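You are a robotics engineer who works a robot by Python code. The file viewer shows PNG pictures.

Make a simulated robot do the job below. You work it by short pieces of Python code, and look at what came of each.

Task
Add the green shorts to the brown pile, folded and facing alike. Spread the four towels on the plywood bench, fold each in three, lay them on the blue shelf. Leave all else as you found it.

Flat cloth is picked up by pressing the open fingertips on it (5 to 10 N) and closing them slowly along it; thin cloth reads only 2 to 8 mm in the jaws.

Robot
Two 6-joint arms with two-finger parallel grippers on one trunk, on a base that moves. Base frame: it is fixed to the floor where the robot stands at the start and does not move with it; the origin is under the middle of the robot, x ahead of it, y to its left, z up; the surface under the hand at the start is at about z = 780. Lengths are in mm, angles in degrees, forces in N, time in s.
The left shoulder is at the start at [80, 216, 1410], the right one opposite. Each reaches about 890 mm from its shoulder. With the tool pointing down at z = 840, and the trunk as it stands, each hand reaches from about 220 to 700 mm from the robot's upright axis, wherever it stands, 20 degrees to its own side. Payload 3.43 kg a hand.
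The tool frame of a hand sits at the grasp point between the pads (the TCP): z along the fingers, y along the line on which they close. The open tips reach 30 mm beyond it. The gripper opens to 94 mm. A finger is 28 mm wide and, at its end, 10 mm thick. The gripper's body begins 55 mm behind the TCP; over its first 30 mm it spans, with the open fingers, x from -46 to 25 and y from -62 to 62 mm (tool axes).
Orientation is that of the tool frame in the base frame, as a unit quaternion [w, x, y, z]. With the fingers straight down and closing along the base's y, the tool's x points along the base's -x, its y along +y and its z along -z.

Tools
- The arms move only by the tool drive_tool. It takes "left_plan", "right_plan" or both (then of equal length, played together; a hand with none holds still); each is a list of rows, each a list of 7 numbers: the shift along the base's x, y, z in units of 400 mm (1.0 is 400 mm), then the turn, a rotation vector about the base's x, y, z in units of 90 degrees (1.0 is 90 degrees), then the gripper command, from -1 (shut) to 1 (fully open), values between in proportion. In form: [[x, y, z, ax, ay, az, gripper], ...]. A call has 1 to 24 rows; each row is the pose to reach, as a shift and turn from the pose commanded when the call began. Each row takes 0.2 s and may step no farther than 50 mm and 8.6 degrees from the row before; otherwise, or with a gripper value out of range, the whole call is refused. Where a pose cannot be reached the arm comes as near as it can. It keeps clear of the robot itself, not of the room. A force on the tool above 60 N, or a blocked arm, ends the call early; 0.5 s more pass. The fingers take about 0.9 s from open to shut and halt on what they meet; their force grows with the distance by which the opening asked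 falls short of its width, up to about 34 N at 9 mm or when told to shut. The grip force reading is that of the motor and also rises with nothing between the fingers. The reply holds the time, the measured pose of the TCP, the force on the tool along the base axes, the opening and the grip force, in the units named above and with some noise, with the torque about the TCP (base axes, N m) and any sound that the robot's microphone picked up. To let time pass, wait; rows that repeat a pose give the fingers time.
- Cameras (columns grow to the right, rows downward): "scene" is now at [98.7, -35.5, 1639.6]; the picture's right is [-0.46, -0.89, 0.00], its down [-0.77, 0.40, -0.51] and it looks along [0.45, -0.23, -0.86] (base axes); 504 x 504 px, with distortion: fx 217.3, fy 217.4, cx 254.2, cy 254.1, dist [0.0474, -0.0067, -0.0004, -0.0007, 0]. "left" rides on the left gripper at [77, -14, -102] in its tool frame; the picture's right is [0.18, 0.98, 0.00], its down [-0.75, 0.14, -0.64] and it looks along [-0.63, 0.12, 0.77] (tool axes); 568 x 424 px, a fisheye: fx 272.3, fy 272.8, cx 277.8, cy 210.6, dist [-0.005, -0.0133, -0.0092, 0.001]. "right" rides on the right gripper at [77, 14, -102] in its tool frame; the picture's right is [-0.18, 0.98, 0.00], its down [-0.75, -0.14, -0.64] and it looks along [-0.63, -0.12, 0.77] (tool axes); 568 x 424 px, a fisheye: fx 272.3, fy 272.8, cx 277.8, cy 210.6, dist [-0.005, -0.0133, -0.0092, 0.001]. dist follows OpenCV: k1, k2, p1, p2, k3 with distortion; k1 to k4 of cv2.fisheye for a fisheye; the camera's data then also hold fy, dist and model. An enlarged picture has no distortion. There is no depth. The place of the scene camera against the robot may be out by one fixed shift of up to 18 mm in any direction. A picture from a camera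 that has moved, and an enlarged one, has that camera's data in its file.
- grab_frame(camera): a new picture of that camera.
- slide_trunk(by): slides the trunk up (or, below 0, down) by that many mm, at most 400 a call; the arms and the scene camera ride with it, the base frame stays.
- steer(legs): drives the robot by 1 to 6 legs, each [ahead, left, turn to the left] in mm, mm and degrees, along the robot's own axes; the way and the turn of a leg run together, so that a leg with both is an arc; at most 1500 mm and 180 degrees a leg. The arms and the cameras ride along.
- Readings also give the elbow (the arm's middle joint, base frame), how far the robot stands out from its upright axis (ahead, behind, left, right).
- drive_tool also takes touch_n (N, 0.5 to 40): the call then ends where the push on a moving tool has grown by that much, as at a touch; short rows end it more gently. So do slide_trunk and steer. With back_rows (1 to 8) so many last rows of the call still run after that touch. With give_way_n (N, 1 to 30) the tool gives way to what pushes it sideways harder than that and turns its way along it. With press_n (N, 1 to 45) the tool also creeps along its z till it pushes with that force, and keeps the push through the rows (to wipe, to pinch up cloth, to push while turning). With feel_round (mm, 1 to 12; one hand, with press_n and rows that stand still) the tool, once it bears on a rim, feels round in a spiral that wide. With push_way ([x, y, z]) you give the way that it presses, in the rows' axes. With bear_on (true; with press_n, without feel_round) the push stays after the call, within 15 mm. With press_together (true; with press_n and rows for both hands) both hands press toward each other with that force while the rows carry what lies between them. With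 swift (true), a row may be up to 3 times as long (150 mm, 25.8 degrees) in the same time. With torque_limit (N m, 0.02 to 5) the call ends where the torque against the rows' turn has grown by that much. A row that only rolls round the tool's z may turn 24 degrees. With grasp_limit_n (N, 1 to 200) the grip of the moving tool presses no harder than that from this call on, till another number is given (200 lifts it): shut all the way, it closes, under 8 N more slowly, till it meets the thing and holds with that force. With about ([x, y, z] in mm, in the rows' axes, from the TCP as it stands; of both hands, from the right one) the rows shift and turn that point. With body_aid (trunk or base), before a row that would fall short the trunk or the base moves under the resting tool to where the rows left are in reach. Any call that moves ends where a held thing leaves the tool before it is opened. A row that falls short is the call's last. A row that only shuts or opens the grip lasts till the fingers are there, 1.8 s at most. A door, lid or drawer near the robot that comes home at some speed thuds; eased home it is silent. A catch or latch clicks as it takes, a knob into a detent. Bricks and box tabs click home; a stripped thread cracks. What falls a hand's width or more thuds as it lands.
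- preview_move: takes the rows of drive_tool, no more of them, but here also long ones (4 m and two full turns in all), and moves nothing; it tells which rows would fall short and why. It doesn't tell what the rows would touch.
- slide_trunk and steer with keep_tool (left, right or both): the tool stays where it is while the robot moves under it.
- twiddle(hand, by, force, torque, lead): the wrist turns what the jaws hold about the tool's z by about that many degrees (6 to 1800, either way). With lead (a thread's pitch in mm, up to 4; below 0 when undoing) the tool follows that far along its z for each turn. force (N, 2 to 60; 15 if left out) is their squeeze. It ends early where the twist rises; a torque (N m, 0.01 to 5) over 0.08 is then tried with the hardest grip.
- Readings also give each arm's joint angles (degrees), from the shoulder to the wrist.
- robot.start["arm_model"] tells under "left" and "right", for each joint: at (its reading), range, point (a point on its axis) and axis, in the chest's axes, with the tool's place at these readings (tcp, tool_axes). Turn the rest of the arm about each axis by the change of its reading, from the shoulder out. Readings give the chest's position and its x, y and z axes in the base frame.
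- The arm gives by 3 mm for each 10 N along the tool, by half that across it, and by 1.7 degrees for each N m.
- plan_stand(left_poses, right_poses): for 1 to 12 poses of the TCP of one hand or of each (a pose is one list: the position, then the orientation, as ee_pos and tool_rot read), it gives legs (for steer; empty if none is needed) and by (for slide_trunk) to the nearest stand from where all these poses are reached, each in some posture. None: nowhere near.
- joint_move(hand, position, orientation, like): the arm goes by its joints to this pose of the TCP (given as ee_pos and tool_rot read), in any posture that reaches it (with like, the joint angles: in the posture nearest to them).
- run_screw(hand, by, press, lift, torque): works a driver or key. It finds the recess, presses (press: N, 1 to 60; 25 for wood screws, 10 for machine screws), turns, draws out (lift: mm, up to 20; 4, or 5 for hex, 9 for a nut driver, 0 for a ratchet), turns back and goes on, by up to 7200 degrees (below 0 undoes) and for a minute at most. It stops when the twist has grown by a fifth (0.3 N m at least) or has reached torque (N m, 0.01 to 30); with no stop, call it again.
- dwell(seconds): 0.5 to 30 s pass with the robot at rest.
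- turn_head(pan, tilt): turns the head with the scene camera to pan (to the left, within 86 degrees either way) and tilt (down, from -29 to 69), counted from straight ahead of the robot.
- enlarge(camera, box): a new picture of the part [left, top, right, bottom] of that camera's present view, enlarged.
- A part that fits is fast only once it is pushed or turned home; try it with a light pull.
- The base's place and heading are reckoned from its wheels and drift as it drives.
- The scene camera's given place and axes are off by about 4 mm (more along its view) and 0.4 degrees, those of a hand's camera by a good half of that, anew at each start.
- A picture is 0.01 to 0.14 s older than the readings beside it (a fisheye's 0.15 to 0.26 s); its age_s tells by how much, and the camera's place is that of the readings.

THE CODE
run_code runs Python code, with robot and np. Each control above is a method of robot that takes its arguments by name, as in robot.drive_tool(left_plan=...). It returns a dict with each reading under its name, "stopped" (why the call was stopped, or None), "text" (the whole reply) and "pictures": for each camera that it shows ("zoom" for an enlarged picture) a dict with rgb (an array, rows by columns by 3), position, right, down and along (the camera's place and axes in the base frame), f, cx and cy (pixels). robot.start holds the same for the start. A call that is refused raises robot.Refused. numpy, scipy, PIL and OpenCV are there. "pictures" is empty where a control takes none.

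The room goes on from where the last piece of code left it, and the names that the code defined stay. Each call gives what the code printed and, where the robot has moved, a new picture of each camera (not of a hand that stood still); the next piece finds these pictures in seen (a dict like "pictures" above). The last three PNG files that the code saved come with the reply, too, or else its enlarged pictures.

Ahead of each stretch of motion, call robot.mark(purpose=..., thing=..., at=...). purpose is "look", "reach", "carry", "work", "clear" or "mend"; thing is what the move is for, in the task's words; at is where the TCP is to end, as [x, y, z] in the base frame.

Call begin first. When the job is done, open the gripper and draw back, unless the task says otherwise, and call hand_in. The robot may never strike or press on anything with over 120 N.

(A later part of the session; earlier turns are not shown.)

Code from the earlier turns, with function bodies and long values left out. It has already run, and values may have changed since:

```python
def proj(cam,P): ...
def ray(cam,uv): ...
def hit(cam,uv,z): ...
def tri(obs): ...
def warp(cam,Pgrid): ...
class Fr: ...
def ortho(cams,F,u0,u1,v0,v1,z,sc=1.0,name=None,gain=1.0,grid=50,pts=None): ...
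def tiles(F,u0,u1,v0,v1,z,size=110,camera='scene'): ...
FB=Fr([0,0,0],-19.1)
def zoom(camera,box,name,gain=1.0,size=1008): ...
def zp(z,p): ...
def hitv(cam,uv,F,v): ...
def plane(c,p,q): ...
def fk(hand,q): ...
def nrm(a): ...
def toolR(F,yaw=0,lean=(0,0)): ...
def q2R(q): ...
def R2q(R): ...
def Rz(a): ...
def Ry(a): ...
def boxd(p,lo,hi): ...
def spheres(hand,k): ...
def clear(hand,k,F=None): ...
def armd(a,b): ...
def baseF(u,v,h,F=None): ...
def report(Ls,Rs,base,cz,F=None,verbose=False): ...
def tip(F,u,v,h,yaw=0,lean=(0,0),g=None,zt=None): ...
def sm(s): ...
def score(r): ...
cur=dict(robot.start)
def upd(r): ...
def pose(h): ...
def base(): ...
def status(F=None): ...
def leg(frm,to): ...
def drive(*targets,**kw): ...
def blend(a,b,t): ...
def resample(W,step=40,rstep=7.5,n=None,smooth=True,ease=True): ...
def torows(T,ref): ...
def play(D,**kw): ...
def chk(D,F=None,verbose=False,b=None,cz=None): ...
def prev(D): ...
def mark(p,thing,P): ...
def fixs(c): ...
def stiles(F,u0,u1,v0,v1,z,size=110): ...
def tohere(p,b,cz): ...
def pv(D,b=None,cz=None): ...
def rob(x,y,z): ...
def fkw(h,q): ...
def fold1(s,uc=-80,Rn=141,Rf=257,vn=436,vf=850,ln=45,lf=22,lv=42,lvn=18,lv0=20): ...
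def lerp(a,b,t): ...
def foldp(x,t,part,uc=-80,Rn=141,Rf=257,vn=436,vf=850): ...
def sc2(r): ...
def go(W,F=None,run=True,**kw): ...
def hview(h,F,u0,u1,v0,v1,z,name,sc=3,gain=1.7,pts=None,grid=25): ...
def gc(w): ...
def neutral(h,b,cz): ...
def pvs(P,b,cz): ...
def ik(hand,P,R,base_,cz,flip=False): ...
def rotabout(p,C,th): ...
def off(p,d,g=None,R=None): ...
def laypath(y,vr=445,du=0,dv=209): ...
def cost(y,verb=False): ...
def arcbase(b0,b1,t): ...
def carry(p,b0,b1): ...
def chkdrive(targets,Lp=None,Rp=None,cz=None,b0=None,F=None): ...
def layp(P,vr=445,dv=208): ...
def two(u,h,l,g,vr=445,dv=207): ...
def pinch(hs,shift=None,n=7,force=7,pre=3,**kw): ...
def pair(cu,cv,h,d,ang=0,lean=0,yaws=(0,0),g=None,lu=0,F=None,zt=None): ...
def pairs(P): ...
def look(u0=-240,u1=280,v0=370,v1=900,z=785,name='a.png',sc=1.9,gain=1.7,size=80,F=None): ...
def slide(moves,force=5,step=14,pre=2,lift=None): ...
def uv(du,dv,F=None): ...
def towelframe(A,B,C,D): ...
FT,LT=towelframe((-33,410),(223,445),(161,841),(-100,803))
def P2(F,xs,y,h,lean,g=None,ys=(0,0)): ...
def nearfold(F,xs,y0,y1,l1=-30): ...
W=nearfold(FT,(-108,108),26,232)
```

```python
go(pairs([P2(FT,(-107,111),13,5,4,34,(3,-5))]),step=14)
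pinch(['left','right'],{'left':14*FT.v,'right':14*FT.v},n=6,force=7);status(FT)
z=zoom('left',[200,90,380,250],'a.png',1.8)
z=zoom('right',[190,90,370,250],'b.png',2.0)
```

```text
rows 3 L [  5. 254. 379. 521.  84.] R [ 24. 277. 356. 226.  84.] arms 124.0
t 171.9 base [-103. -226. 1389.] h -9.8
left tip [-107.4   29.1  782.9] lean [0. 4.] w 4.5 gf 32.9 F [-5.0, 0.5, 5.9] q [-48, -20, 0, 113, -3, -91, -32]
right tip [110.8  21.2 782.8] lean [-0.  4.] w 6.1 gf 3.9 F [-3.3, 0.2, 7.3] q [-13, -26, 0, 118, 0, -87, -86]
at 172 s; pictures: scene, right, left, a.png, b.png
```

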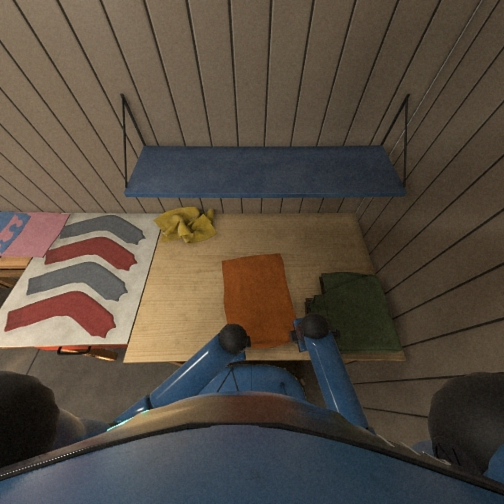

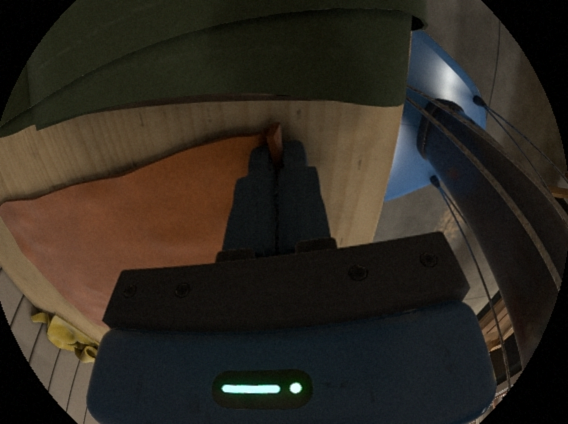

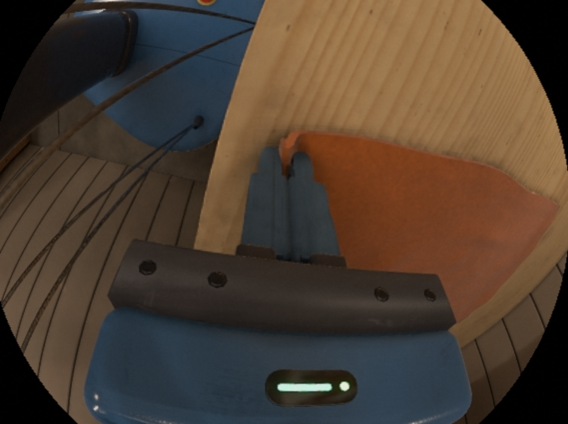

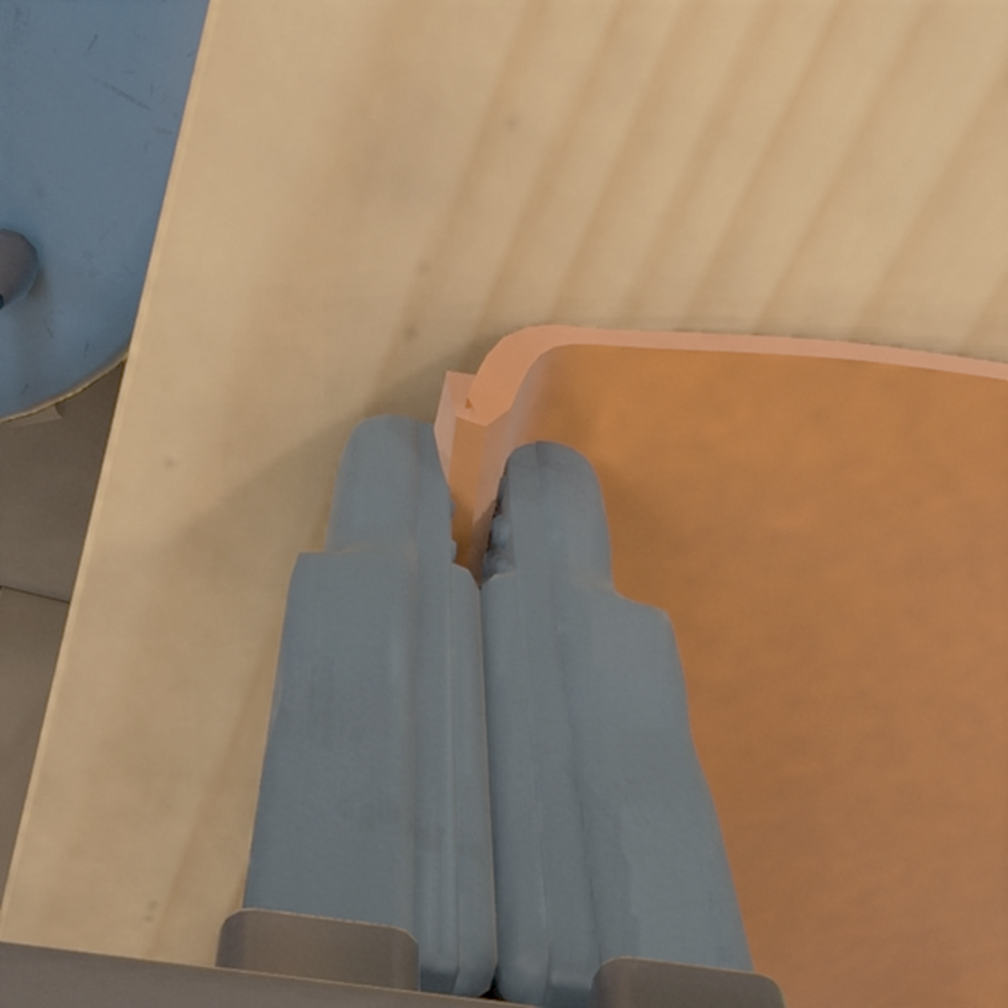

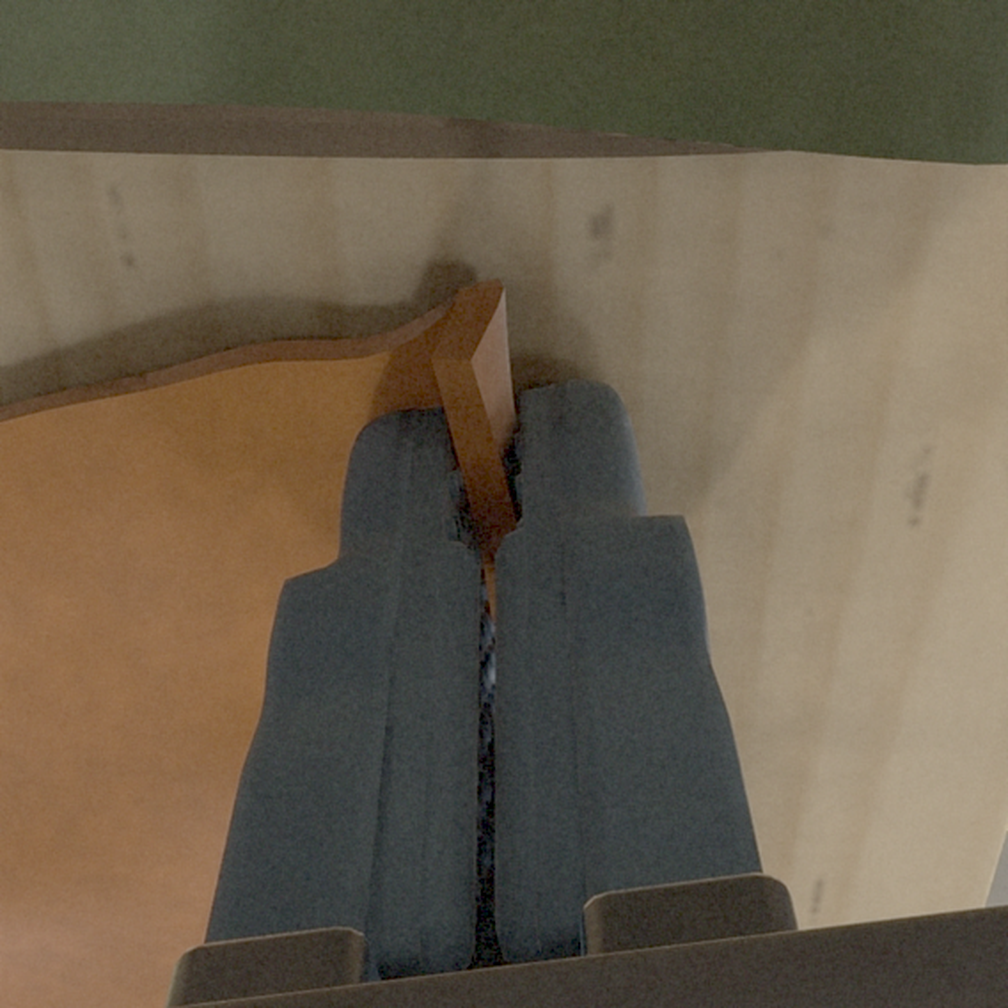

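```python
W=nearfold(FT,(-107,110),25,232)
mark('work','orange towel',W[-1][1][0])
go(pairs(W),step=22);status(FT)
look(-190,190,60,440,name='a.png',sc=2.6,F=FT)
z=zoom('left',[100,40,420,260],'b.png',1.8)
z=zoom('right',[150,40,470,260],'c.png',2.0)
```

```text
rows 16 L [  1.  55.  88. 278.  68.] R [  2.  28.  67. 234.  68.] arms 125.0
t 175.7 base [-103. -225. 1389.] h -9.8
left tip [-106.6  232.9  801.8] lean [ -0. -30.] w 4.3 gf 33.3 F [-4.3, 0.8, -0.6] q [-13, 25, 0, 59, 12, -111, -65]
right tip [110.1 233.2 802.2] lean [  0. -30.] w 2.6 gf 34.1 F [-0.3, -1.4, -1.5] q [-11, 33, 0, 46, 1, -108, -89]
at 176 s; pictures: scene, right, left, a.png, b.png, c.png
```

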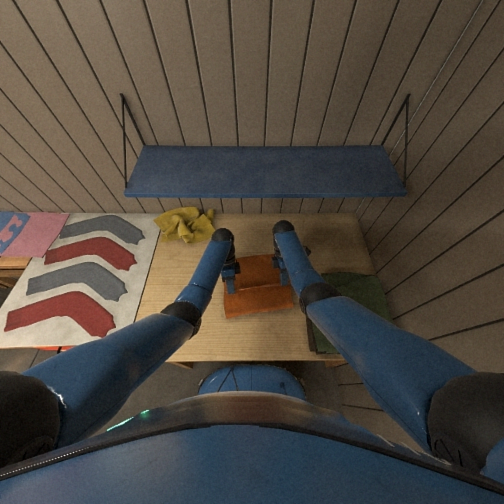

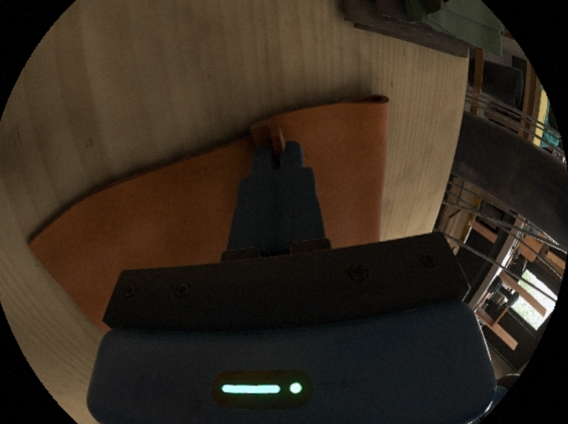

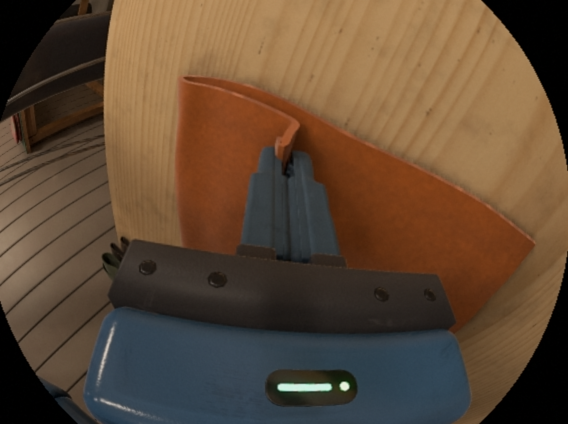

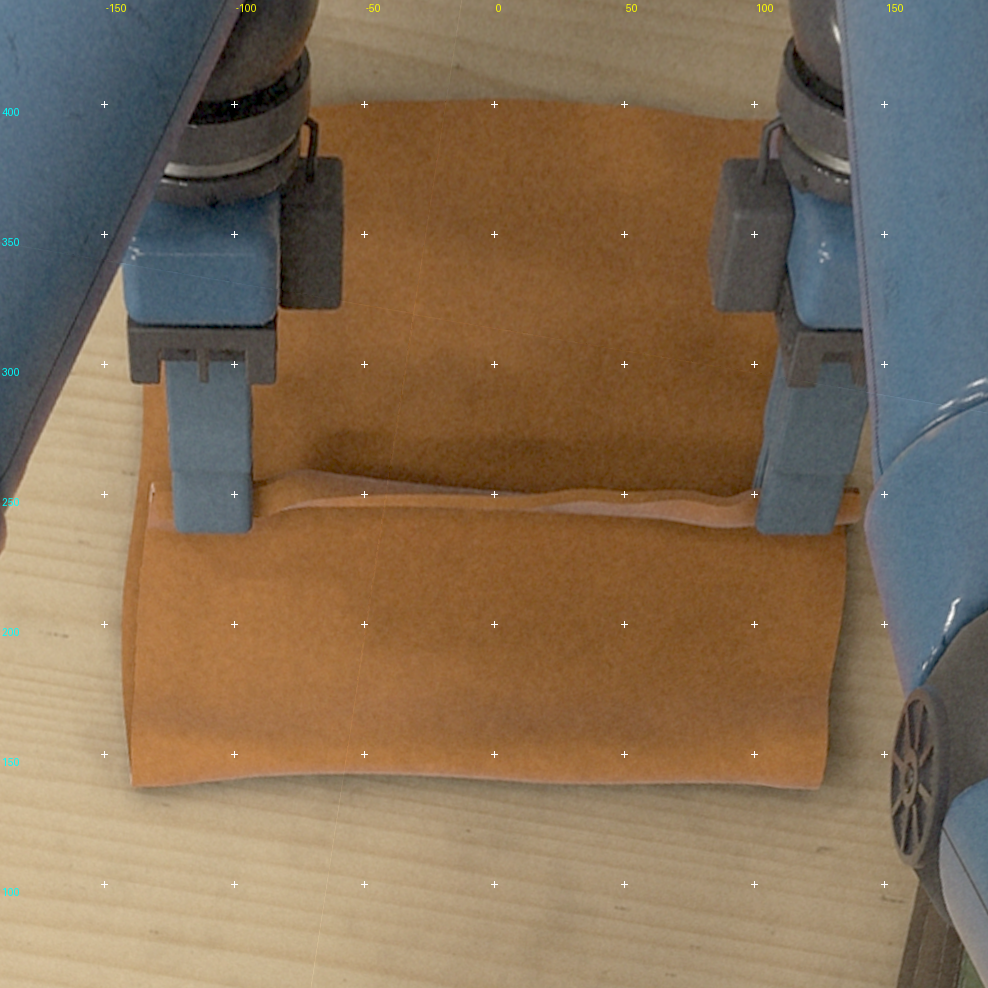

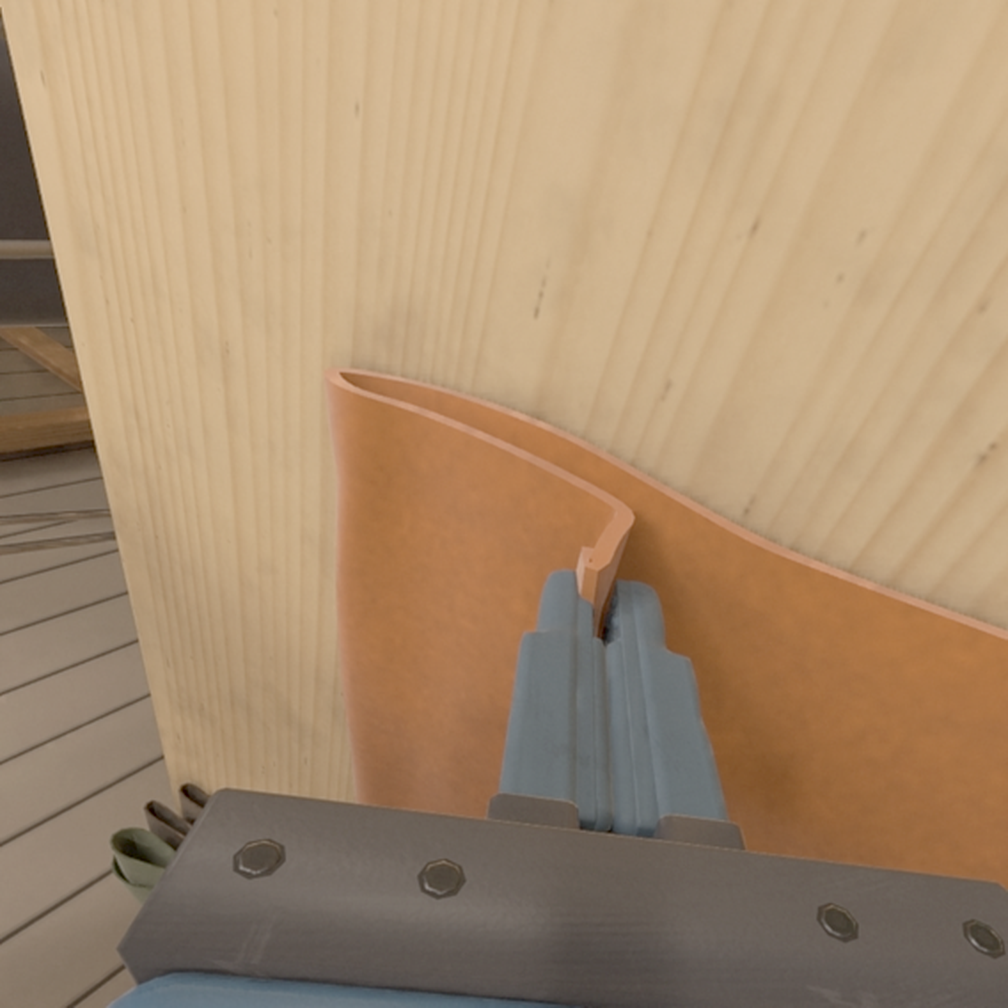

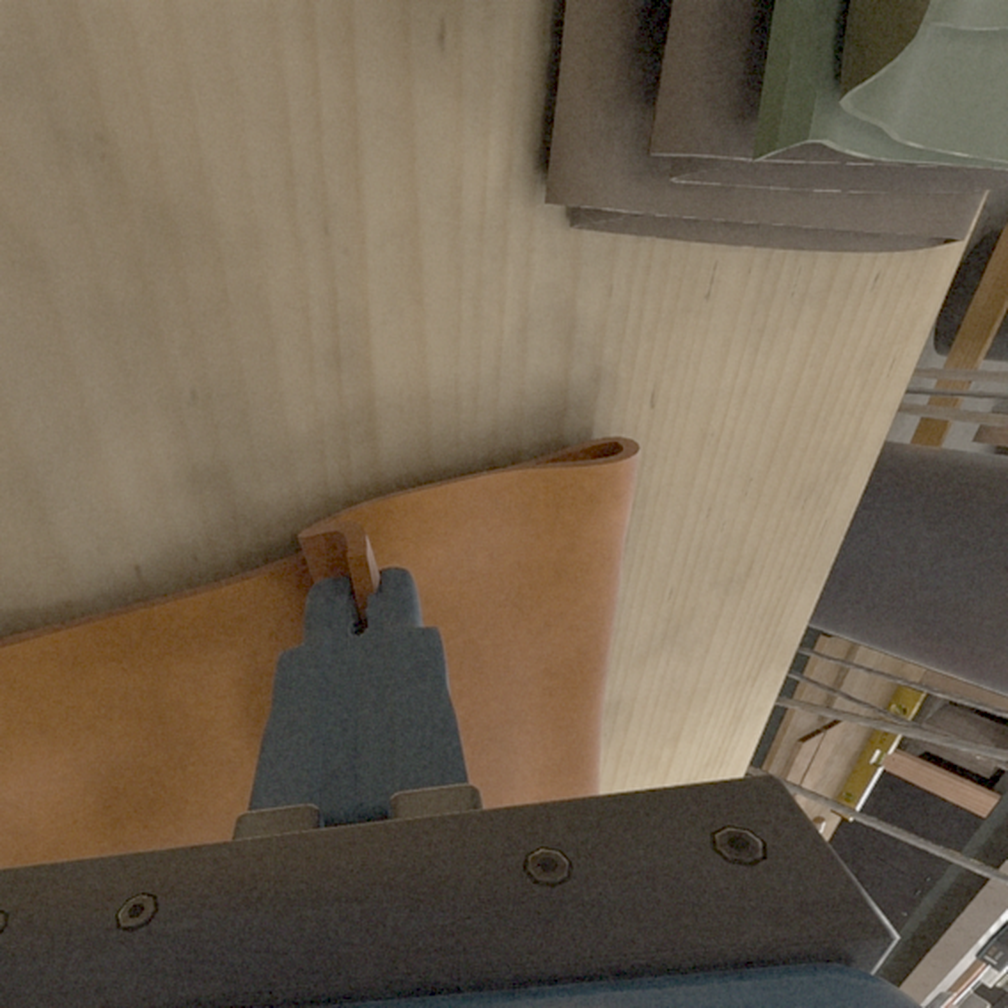

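```python
xs=(-107,110)
mark('reach','orange towel',FT.w(110,385,815))
play(resample(pairs([P2(FT,xs,233,20,-30,30)]),n=3,ease=False))
go(pairs([P2(FT,xs,240,12,-14,30),P2(FT,xs,255,9,-3,30),P2(FT,xs,295,8,0,30),P2(FT,xs,325,30,0,34)]),step=16);status(FT)
upd(robot.slide_trunk(by=-45,keep_tool='both'))
go(pairs([P2(FT,(-110,110),386,26,-3,34,(4,-4))]),step=25);status(FT)
hview('left',FT,-190,10,220,440,784,'a.png',sc=4.5)
hview('right',FT,-10,190,220,440,784,'b.png',sc=4.5);
look(-190,190,60,440,name='c.png',sc=2.6,F=FT);
```

```text
rows 10 L [  5.  62.  78. 271.  68.] R [  7.  38.  52. 239.  68.] arms 125.0
t 179.1 base [-103. -224. 1389.] h -9.8
left tip [-107.3  324.8  811.9] lean [0. 0.] w 32.8 gf 0.1 F [-2.0, -0.9, 1.1] q [-14, 19, 0, 75, 0, -94, -66]
right tip [110.3 325.  812.4] lean [ 0. -0.] w 32.6 gf 0.0 F [-0.6, -0.4, 1.1] q [-11, 26, 0, 66, 0, -91, -89]
rows 4 L [ 14.  60.  36. 200. 105.] R [ 17.  33.  33. 176. 105.] arms 126.0
t 181.6 base [-103. -224. 1346.] h -9.8
left tip [-110.5  390.2  807.9] lean [ 0. -3.] w 32.8 gf 0.0 F [-0.1, 0.0, -0.4] q [-11, 33, 0, 61, 1, -96, -69]
right tip [109.5 382.  807.9] lean [-0. -3.] w 32.6 gf 0.1 F [-0.6, -0.9, 0.0] q [-11, 40, 0, 48, 0, -91, -88]
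at 182 s; pictures: scene, right, left, a.png, b.png, c.png
```

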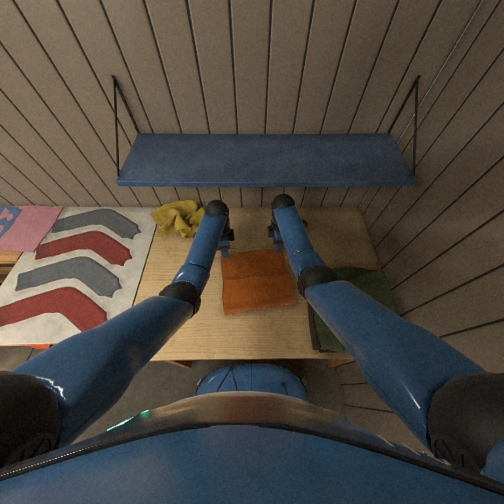

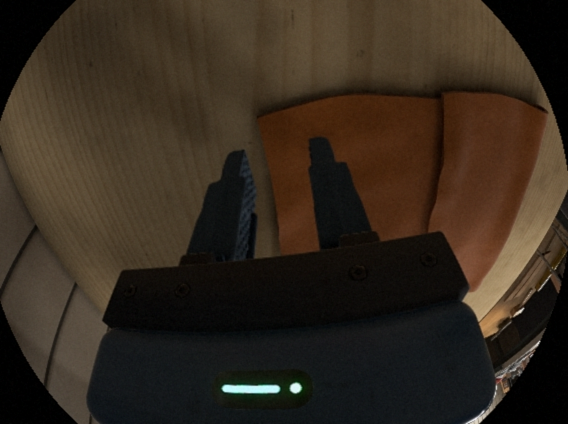

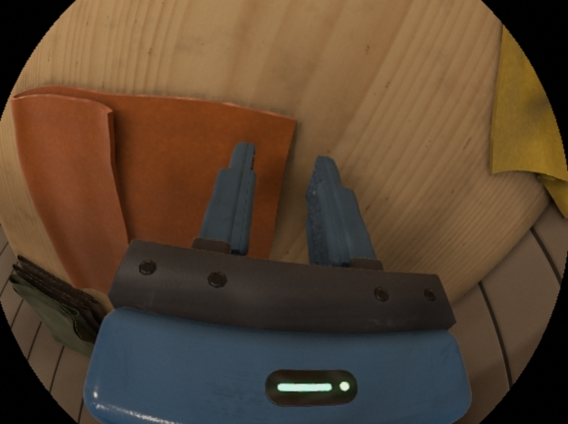

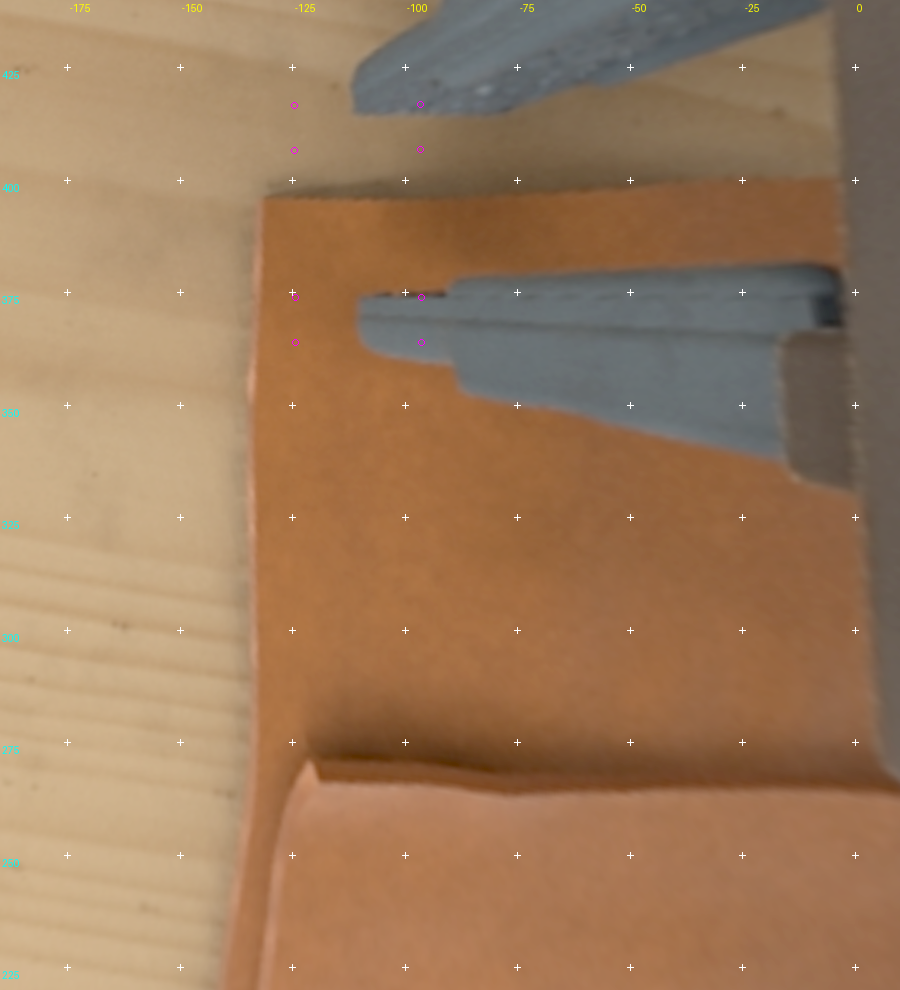

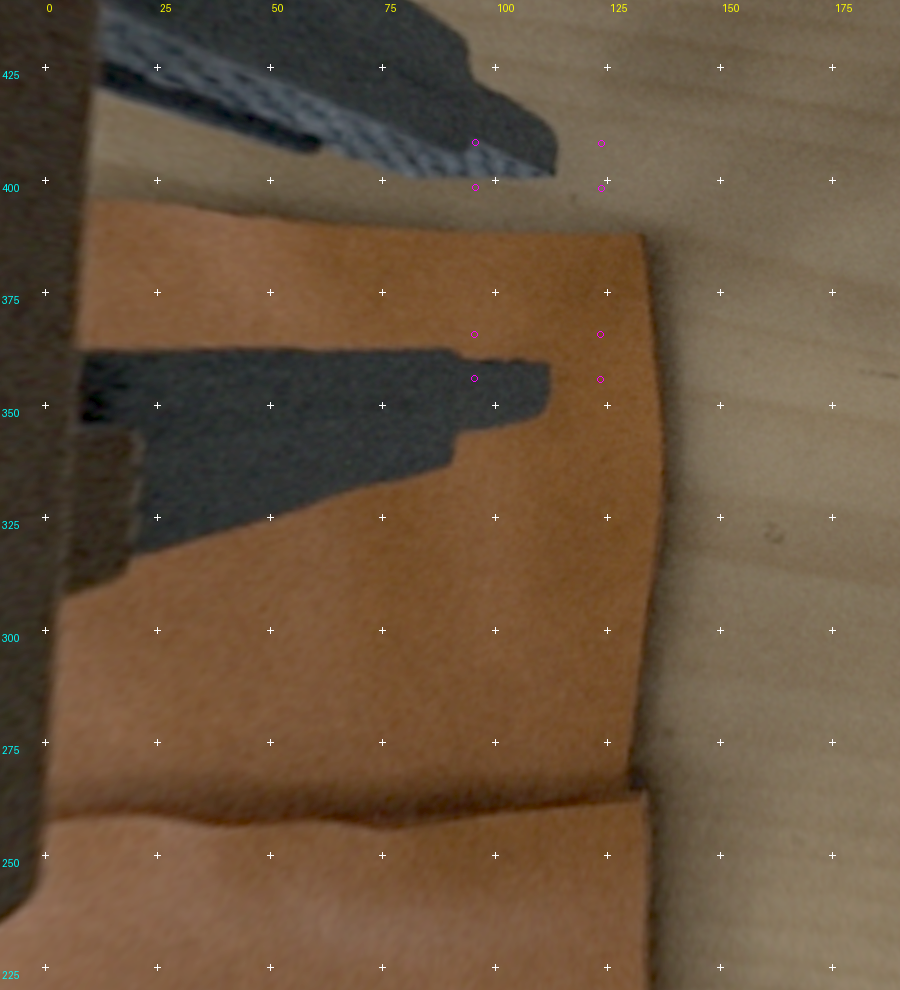

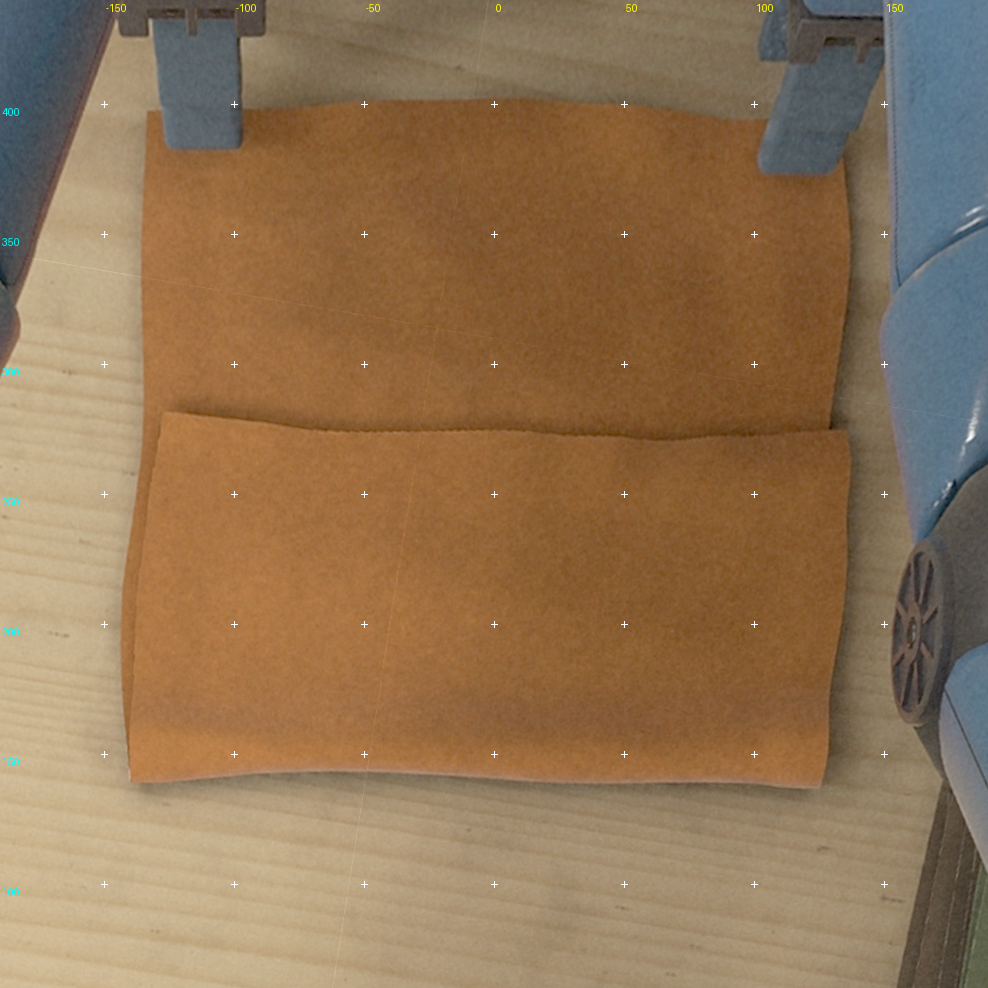

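```python
go(pairs([P2(FT,(-111,111),381,5,-3,34,(4,-4))]),step=14)
pinch(['left','right'],{'left':-14*FT.v,'right':-14*FT.v},n=6,force=7);status(FT)
def farfold(F,xs,y0,y1,l1=42):
    c=(y0+y1)/2;R=(y0-y1)/2
    return [P2(F,xs,c+R*np.cos(p),R*.9*np.sin(p)+6+18*p/np.pi,l) for p,l in zip(np.radians([25,55,90,120,150,180]),[3,12,22,30,l1-5,l1])]
if min(cur['left_width'],cur['right_width'])>1.5:
    W=farfold(FT,(-111,110),367,181)
    mark('work','orange towel',W[-1][1][0])
    go(pairs(W),step=22);status(FT)
look(-190,190,60,440,name='a.png',sc=2.6,F=FT)
z=zoom('left',[130,40,450,260],'b.png',1.8)
z=zoom('right',[100,40,420,260],'c.png',2.0)
```

```text
rows 3 L [ 20.  54.  42. 202.  84.] R [ 25.  27.  39. 177.  84.] arms 129.0
t 185.2 base [-103. -225. 1346.] h -9.7
left tip [-110.6  371.5  783.3] lean [-0. -3.] w 2.9 gf 34.2 F [0.8, -1.3, 7.8] q [-12, 29, 0, 62, 1, -94, -69]
right tip [111.2 364.1 782.9] lean [-0. -3.] w 6.4 gf 4.4 F [2.4, 0.5, 5.9] q [-11, 36, 0, 50, 0, -89, -89]
rows 15 L [ 11.  74.  55. 225.  50.] R [ 17.  48.  33. 198.  50.] arms 129.0
t 188.5 base [-103. -224. 1346.] h -9.8
left tip [-110.8  179.1  801.8] lean [ 0. 41.] w 2.7 gf 34.1 F [1.2, -1.7, -1.0] q [-46, -20, 0, 114, -35, -71, -30]
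right tip [109.6 178.5 802.3] lean [ 0. 42.] w 6.2 gf 3.8 F [-1.3, 0.3, -0.6] q [-14, -24, 0, 117, -4, -51, -84]
at 189 s; pictures: scene, right, left, a.png, b.png, c.png
```

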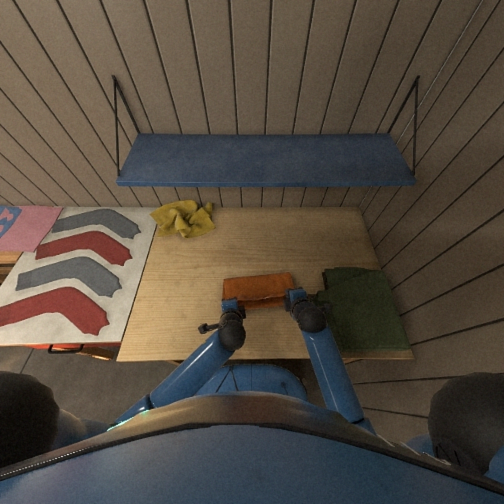

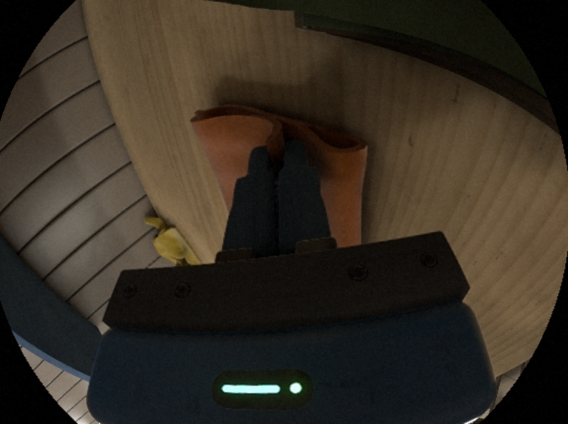

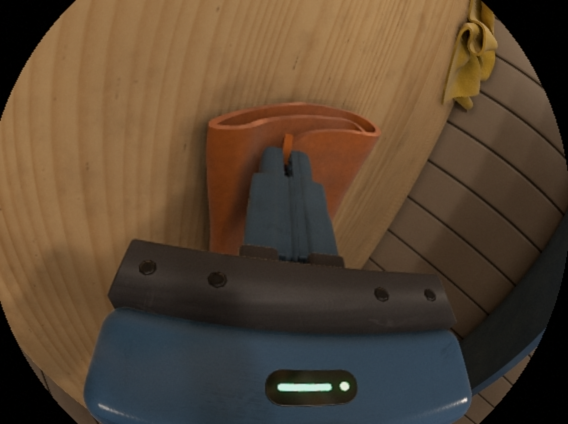

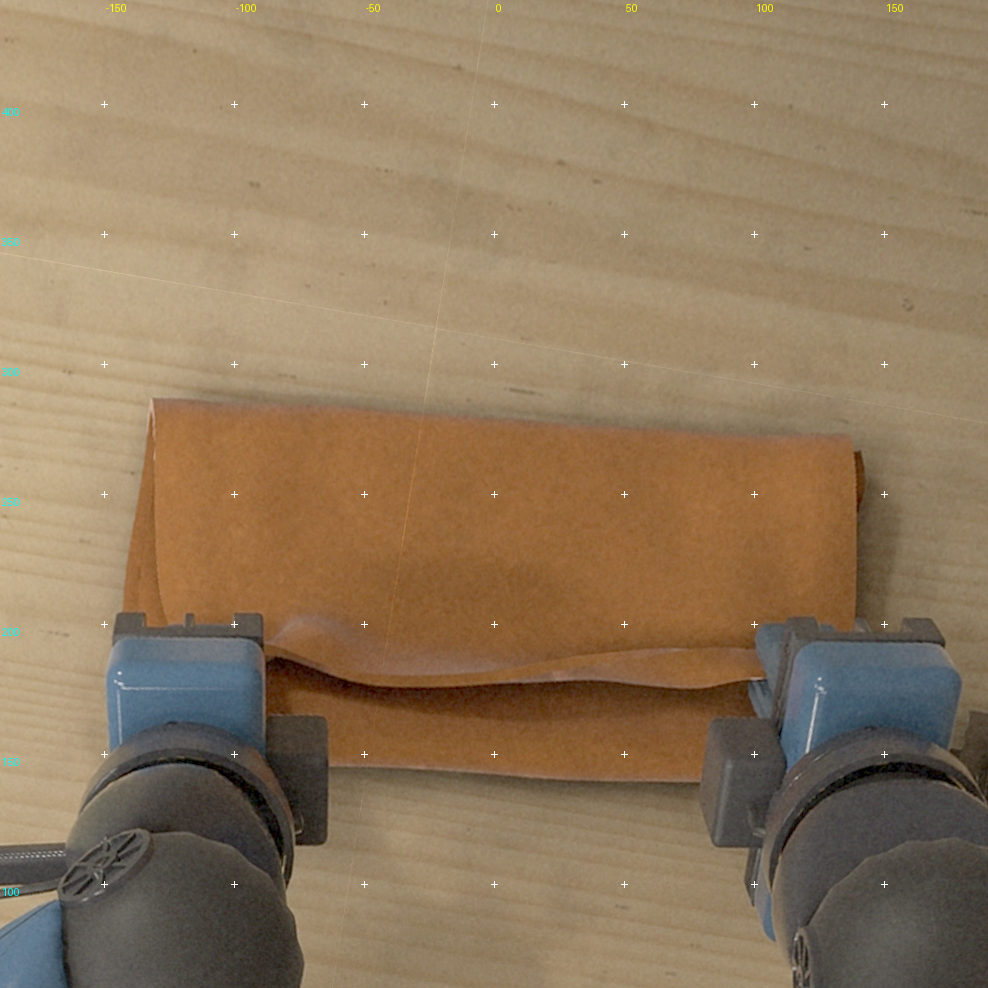

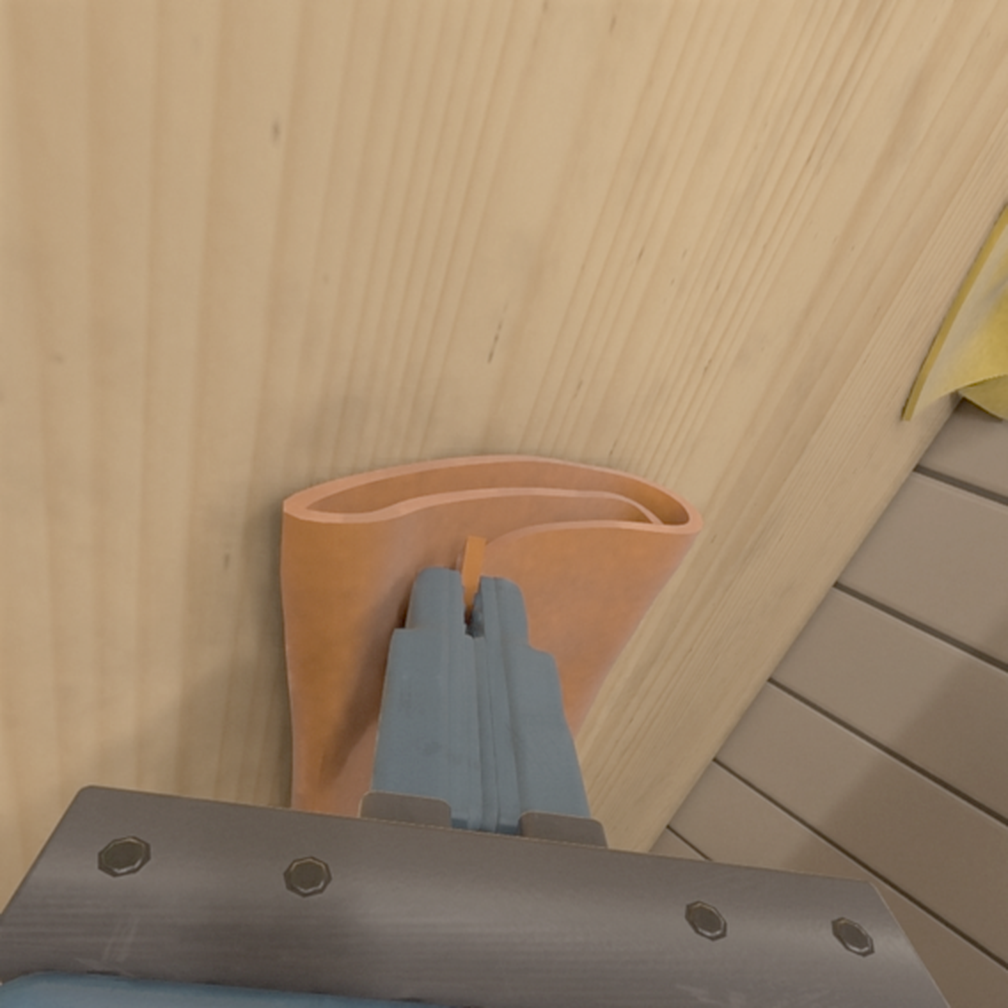

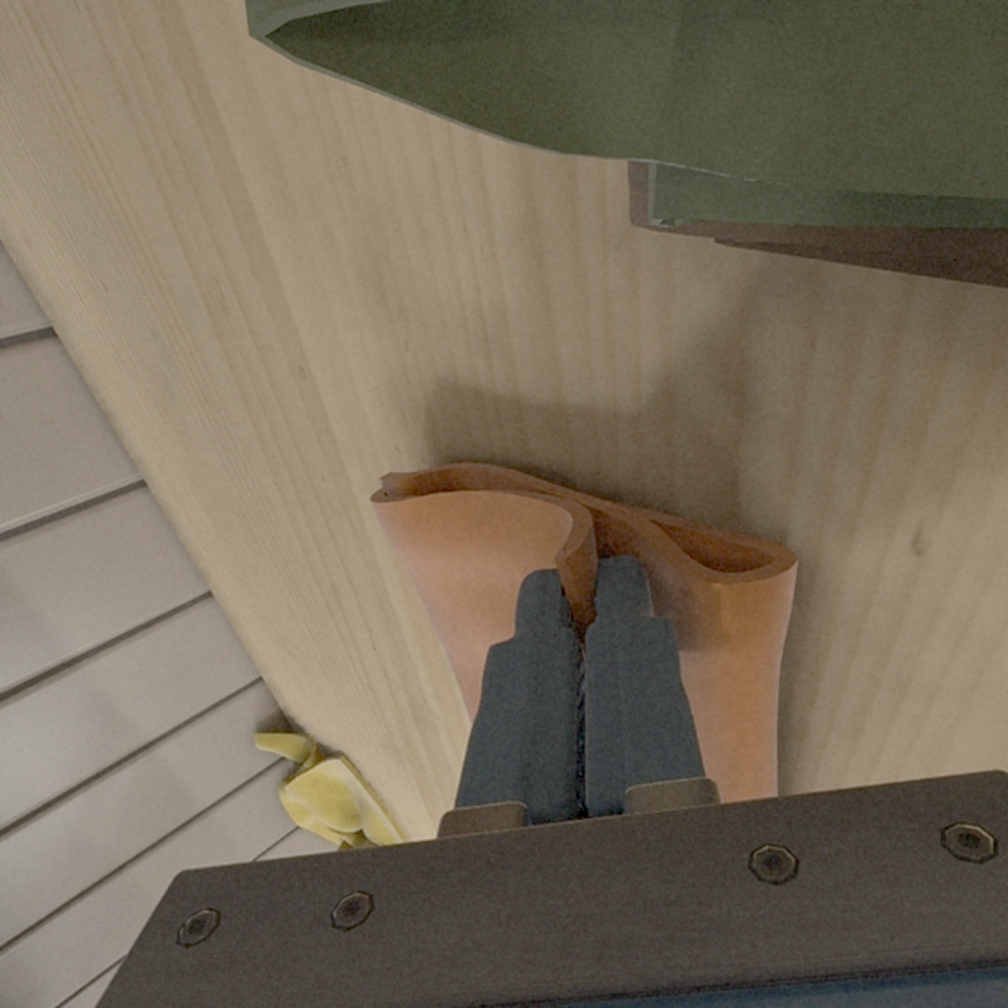

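```python
xs=(-111,110)
mark('clear','orange towel',FT.w(75,150,850))
play(resample(pairs([P2(FT,xs,179,22,42,28)]),n=3,ease=False))
go(pairs([P2(FT,xs,172,17,24,28),P2(FT,xs,156,14,10,28),P2(FT,xs,128,14,6,28),P2(FT,(-95,95),110,40,6,40),P2(FT,(-78,74),140,45,5,54)]),step=18);status(FT)
look(-190,190,60,340,name='a.png',sc=2.6,F=FT,z=792)
hview('left',FT,-190,10,100,320,790,'b.png',sc=4.5)
hview('right',FT,-10,190,100,320,790,'c.png',sc=4.5);
```

```text
rows 11 L [  8. 253. 257. 461.  52.] R [  9. 253. 235. 239.  52.] arms 60.0
t 192.5 base [-103. -224. 1346.] h -9.8
left tip [-77.5 140.  827. ] lean [-0.  5.] w 54.2 gf 0.1 F [-1.9, -0.8, 0.1] q [-35, -4, 0, 115, -4, -108, -47]
right tip [ 74.1 140.  826.7] lean [0. 6.] w 54.4 gf 0.1 F [0.3, -0.7, 1.6] q [-19, -7, 0, 118, -1, -106, -81]
at 193 s; pictures: scene, right, left, a.png, b.png, c.png
```

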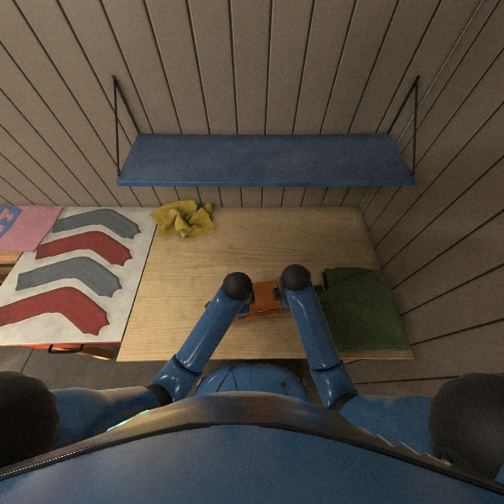

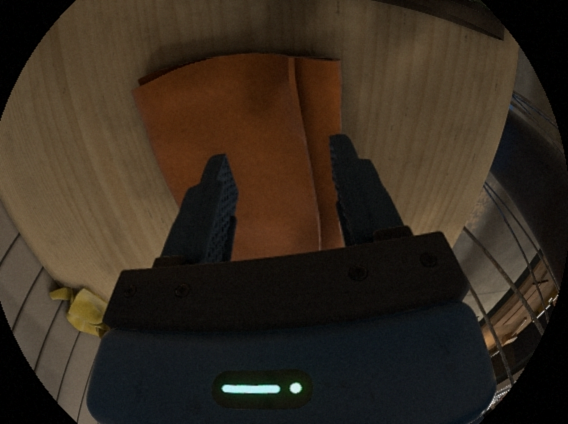

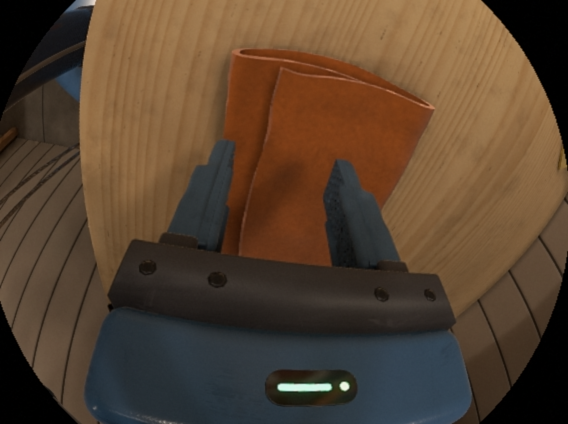

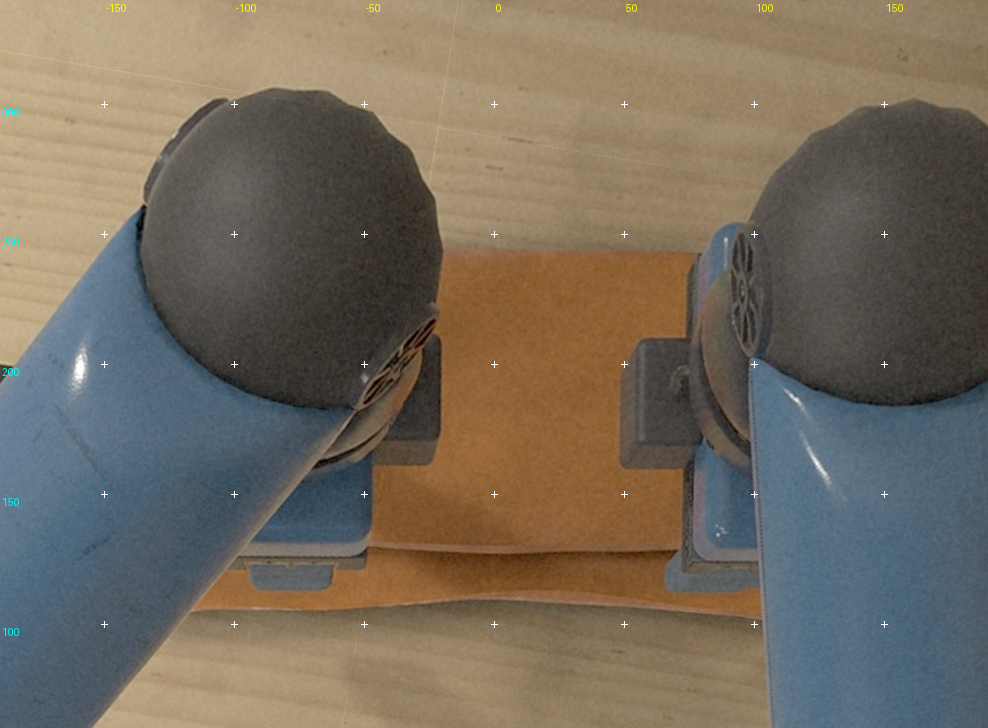

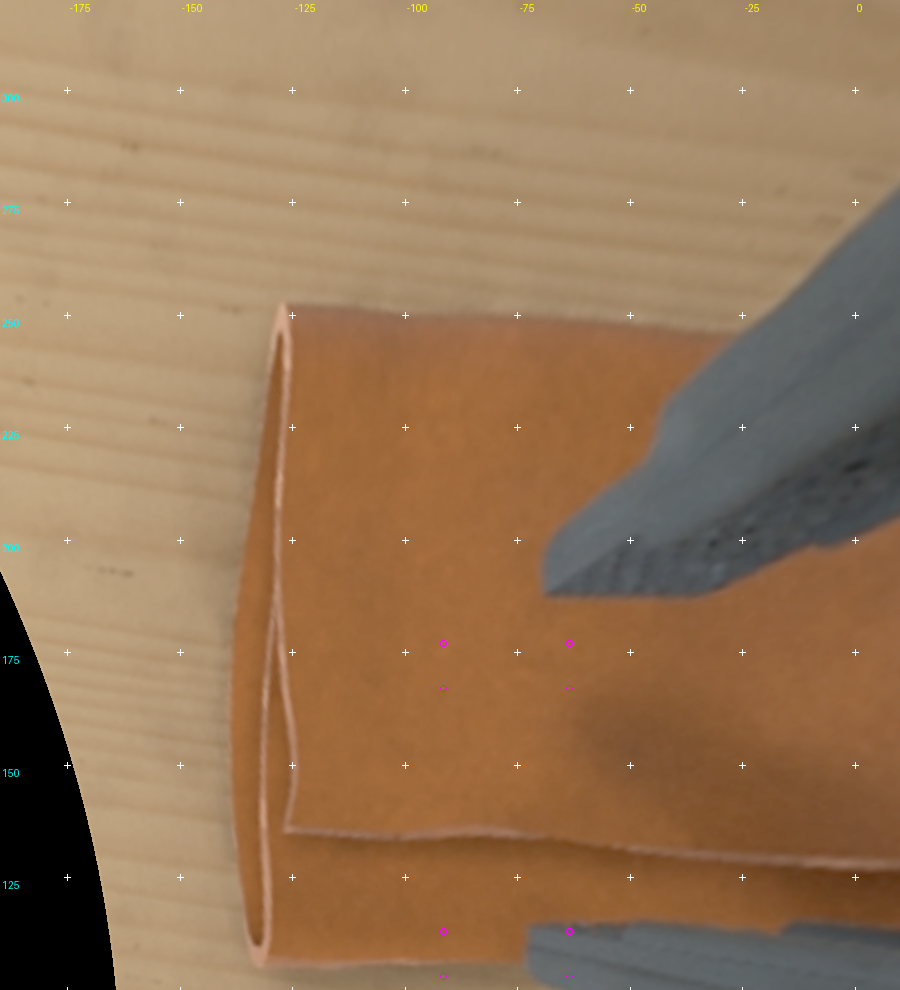

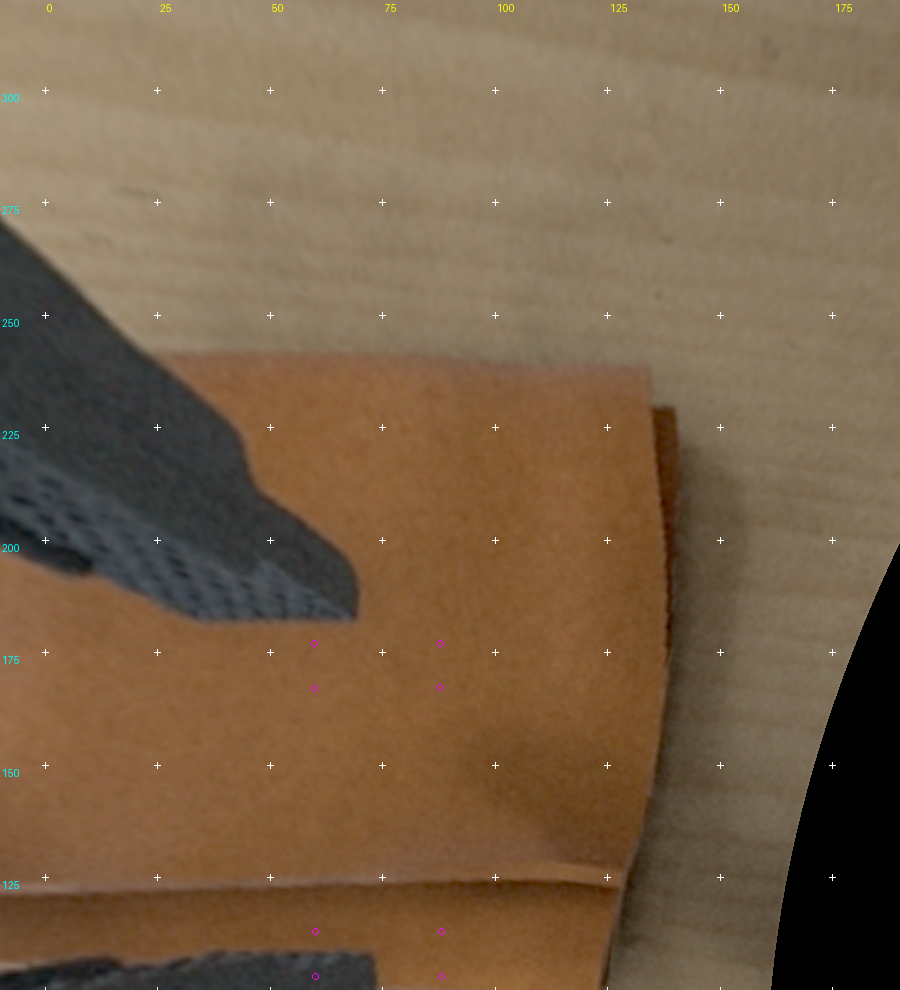

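```python
mark('reach','orange towel',FT.w(72,126,820))
go(pairs([P2(FT,(-76,72),128,28,8,58,(2,-3)),P2(FT,(-76,72),128,9,8,58,(2,-3))]),step=16);status(FT)
pinch(['left','right'],{'left':24*FT.v,'right':24*FT.v},n=8,force=7);status(FT)
z=zoom('left',[170,40,450,260],'b.png',1.8)
z=zoom('right',[120,40,400,260],'c.png',2.0)
```

```text
rows 4 L [  9. 240. 264. 466.  84.] R [ 11. 258. 245. 249.  84.] arms 56.0
t 193.7 base [-103. -224. 1346.] h -9.8
left tip [-76.4 129.4 790.6] lean [-0.  8.] w 58.2 gf 0.1 F [0.1, -0.8, -0.3] q [-38, -8, 0, 112, -6, -99, -43]
right tip [ 72.3 124.8 790.9] lean [-0.  8.] w 57.4 gf 0.1 F [-1.1, -1.9, 1.0] q [-20, -12, 0, 116, -1, -97, -80]
t 197.2 base [-103. -226. 1346.] h -9.8
left tip [-74.9 153.9 791.7] lean [1. 8.] w 10.6 gf 31.7 F [-1.6, -3.4, 9.2] q [-34, -5, 0, 109, -5, -98, -46]
right tip [ 71.7 148.5 789.5] lean [-0.  8.] w 8.6 gf 12.9 F [-2.4, 0.2, 5.4] q [-19, -8, 0, 112, -1, -96, -80]
at 197 s; pictures: scene, right, left, b.png, c.png
```

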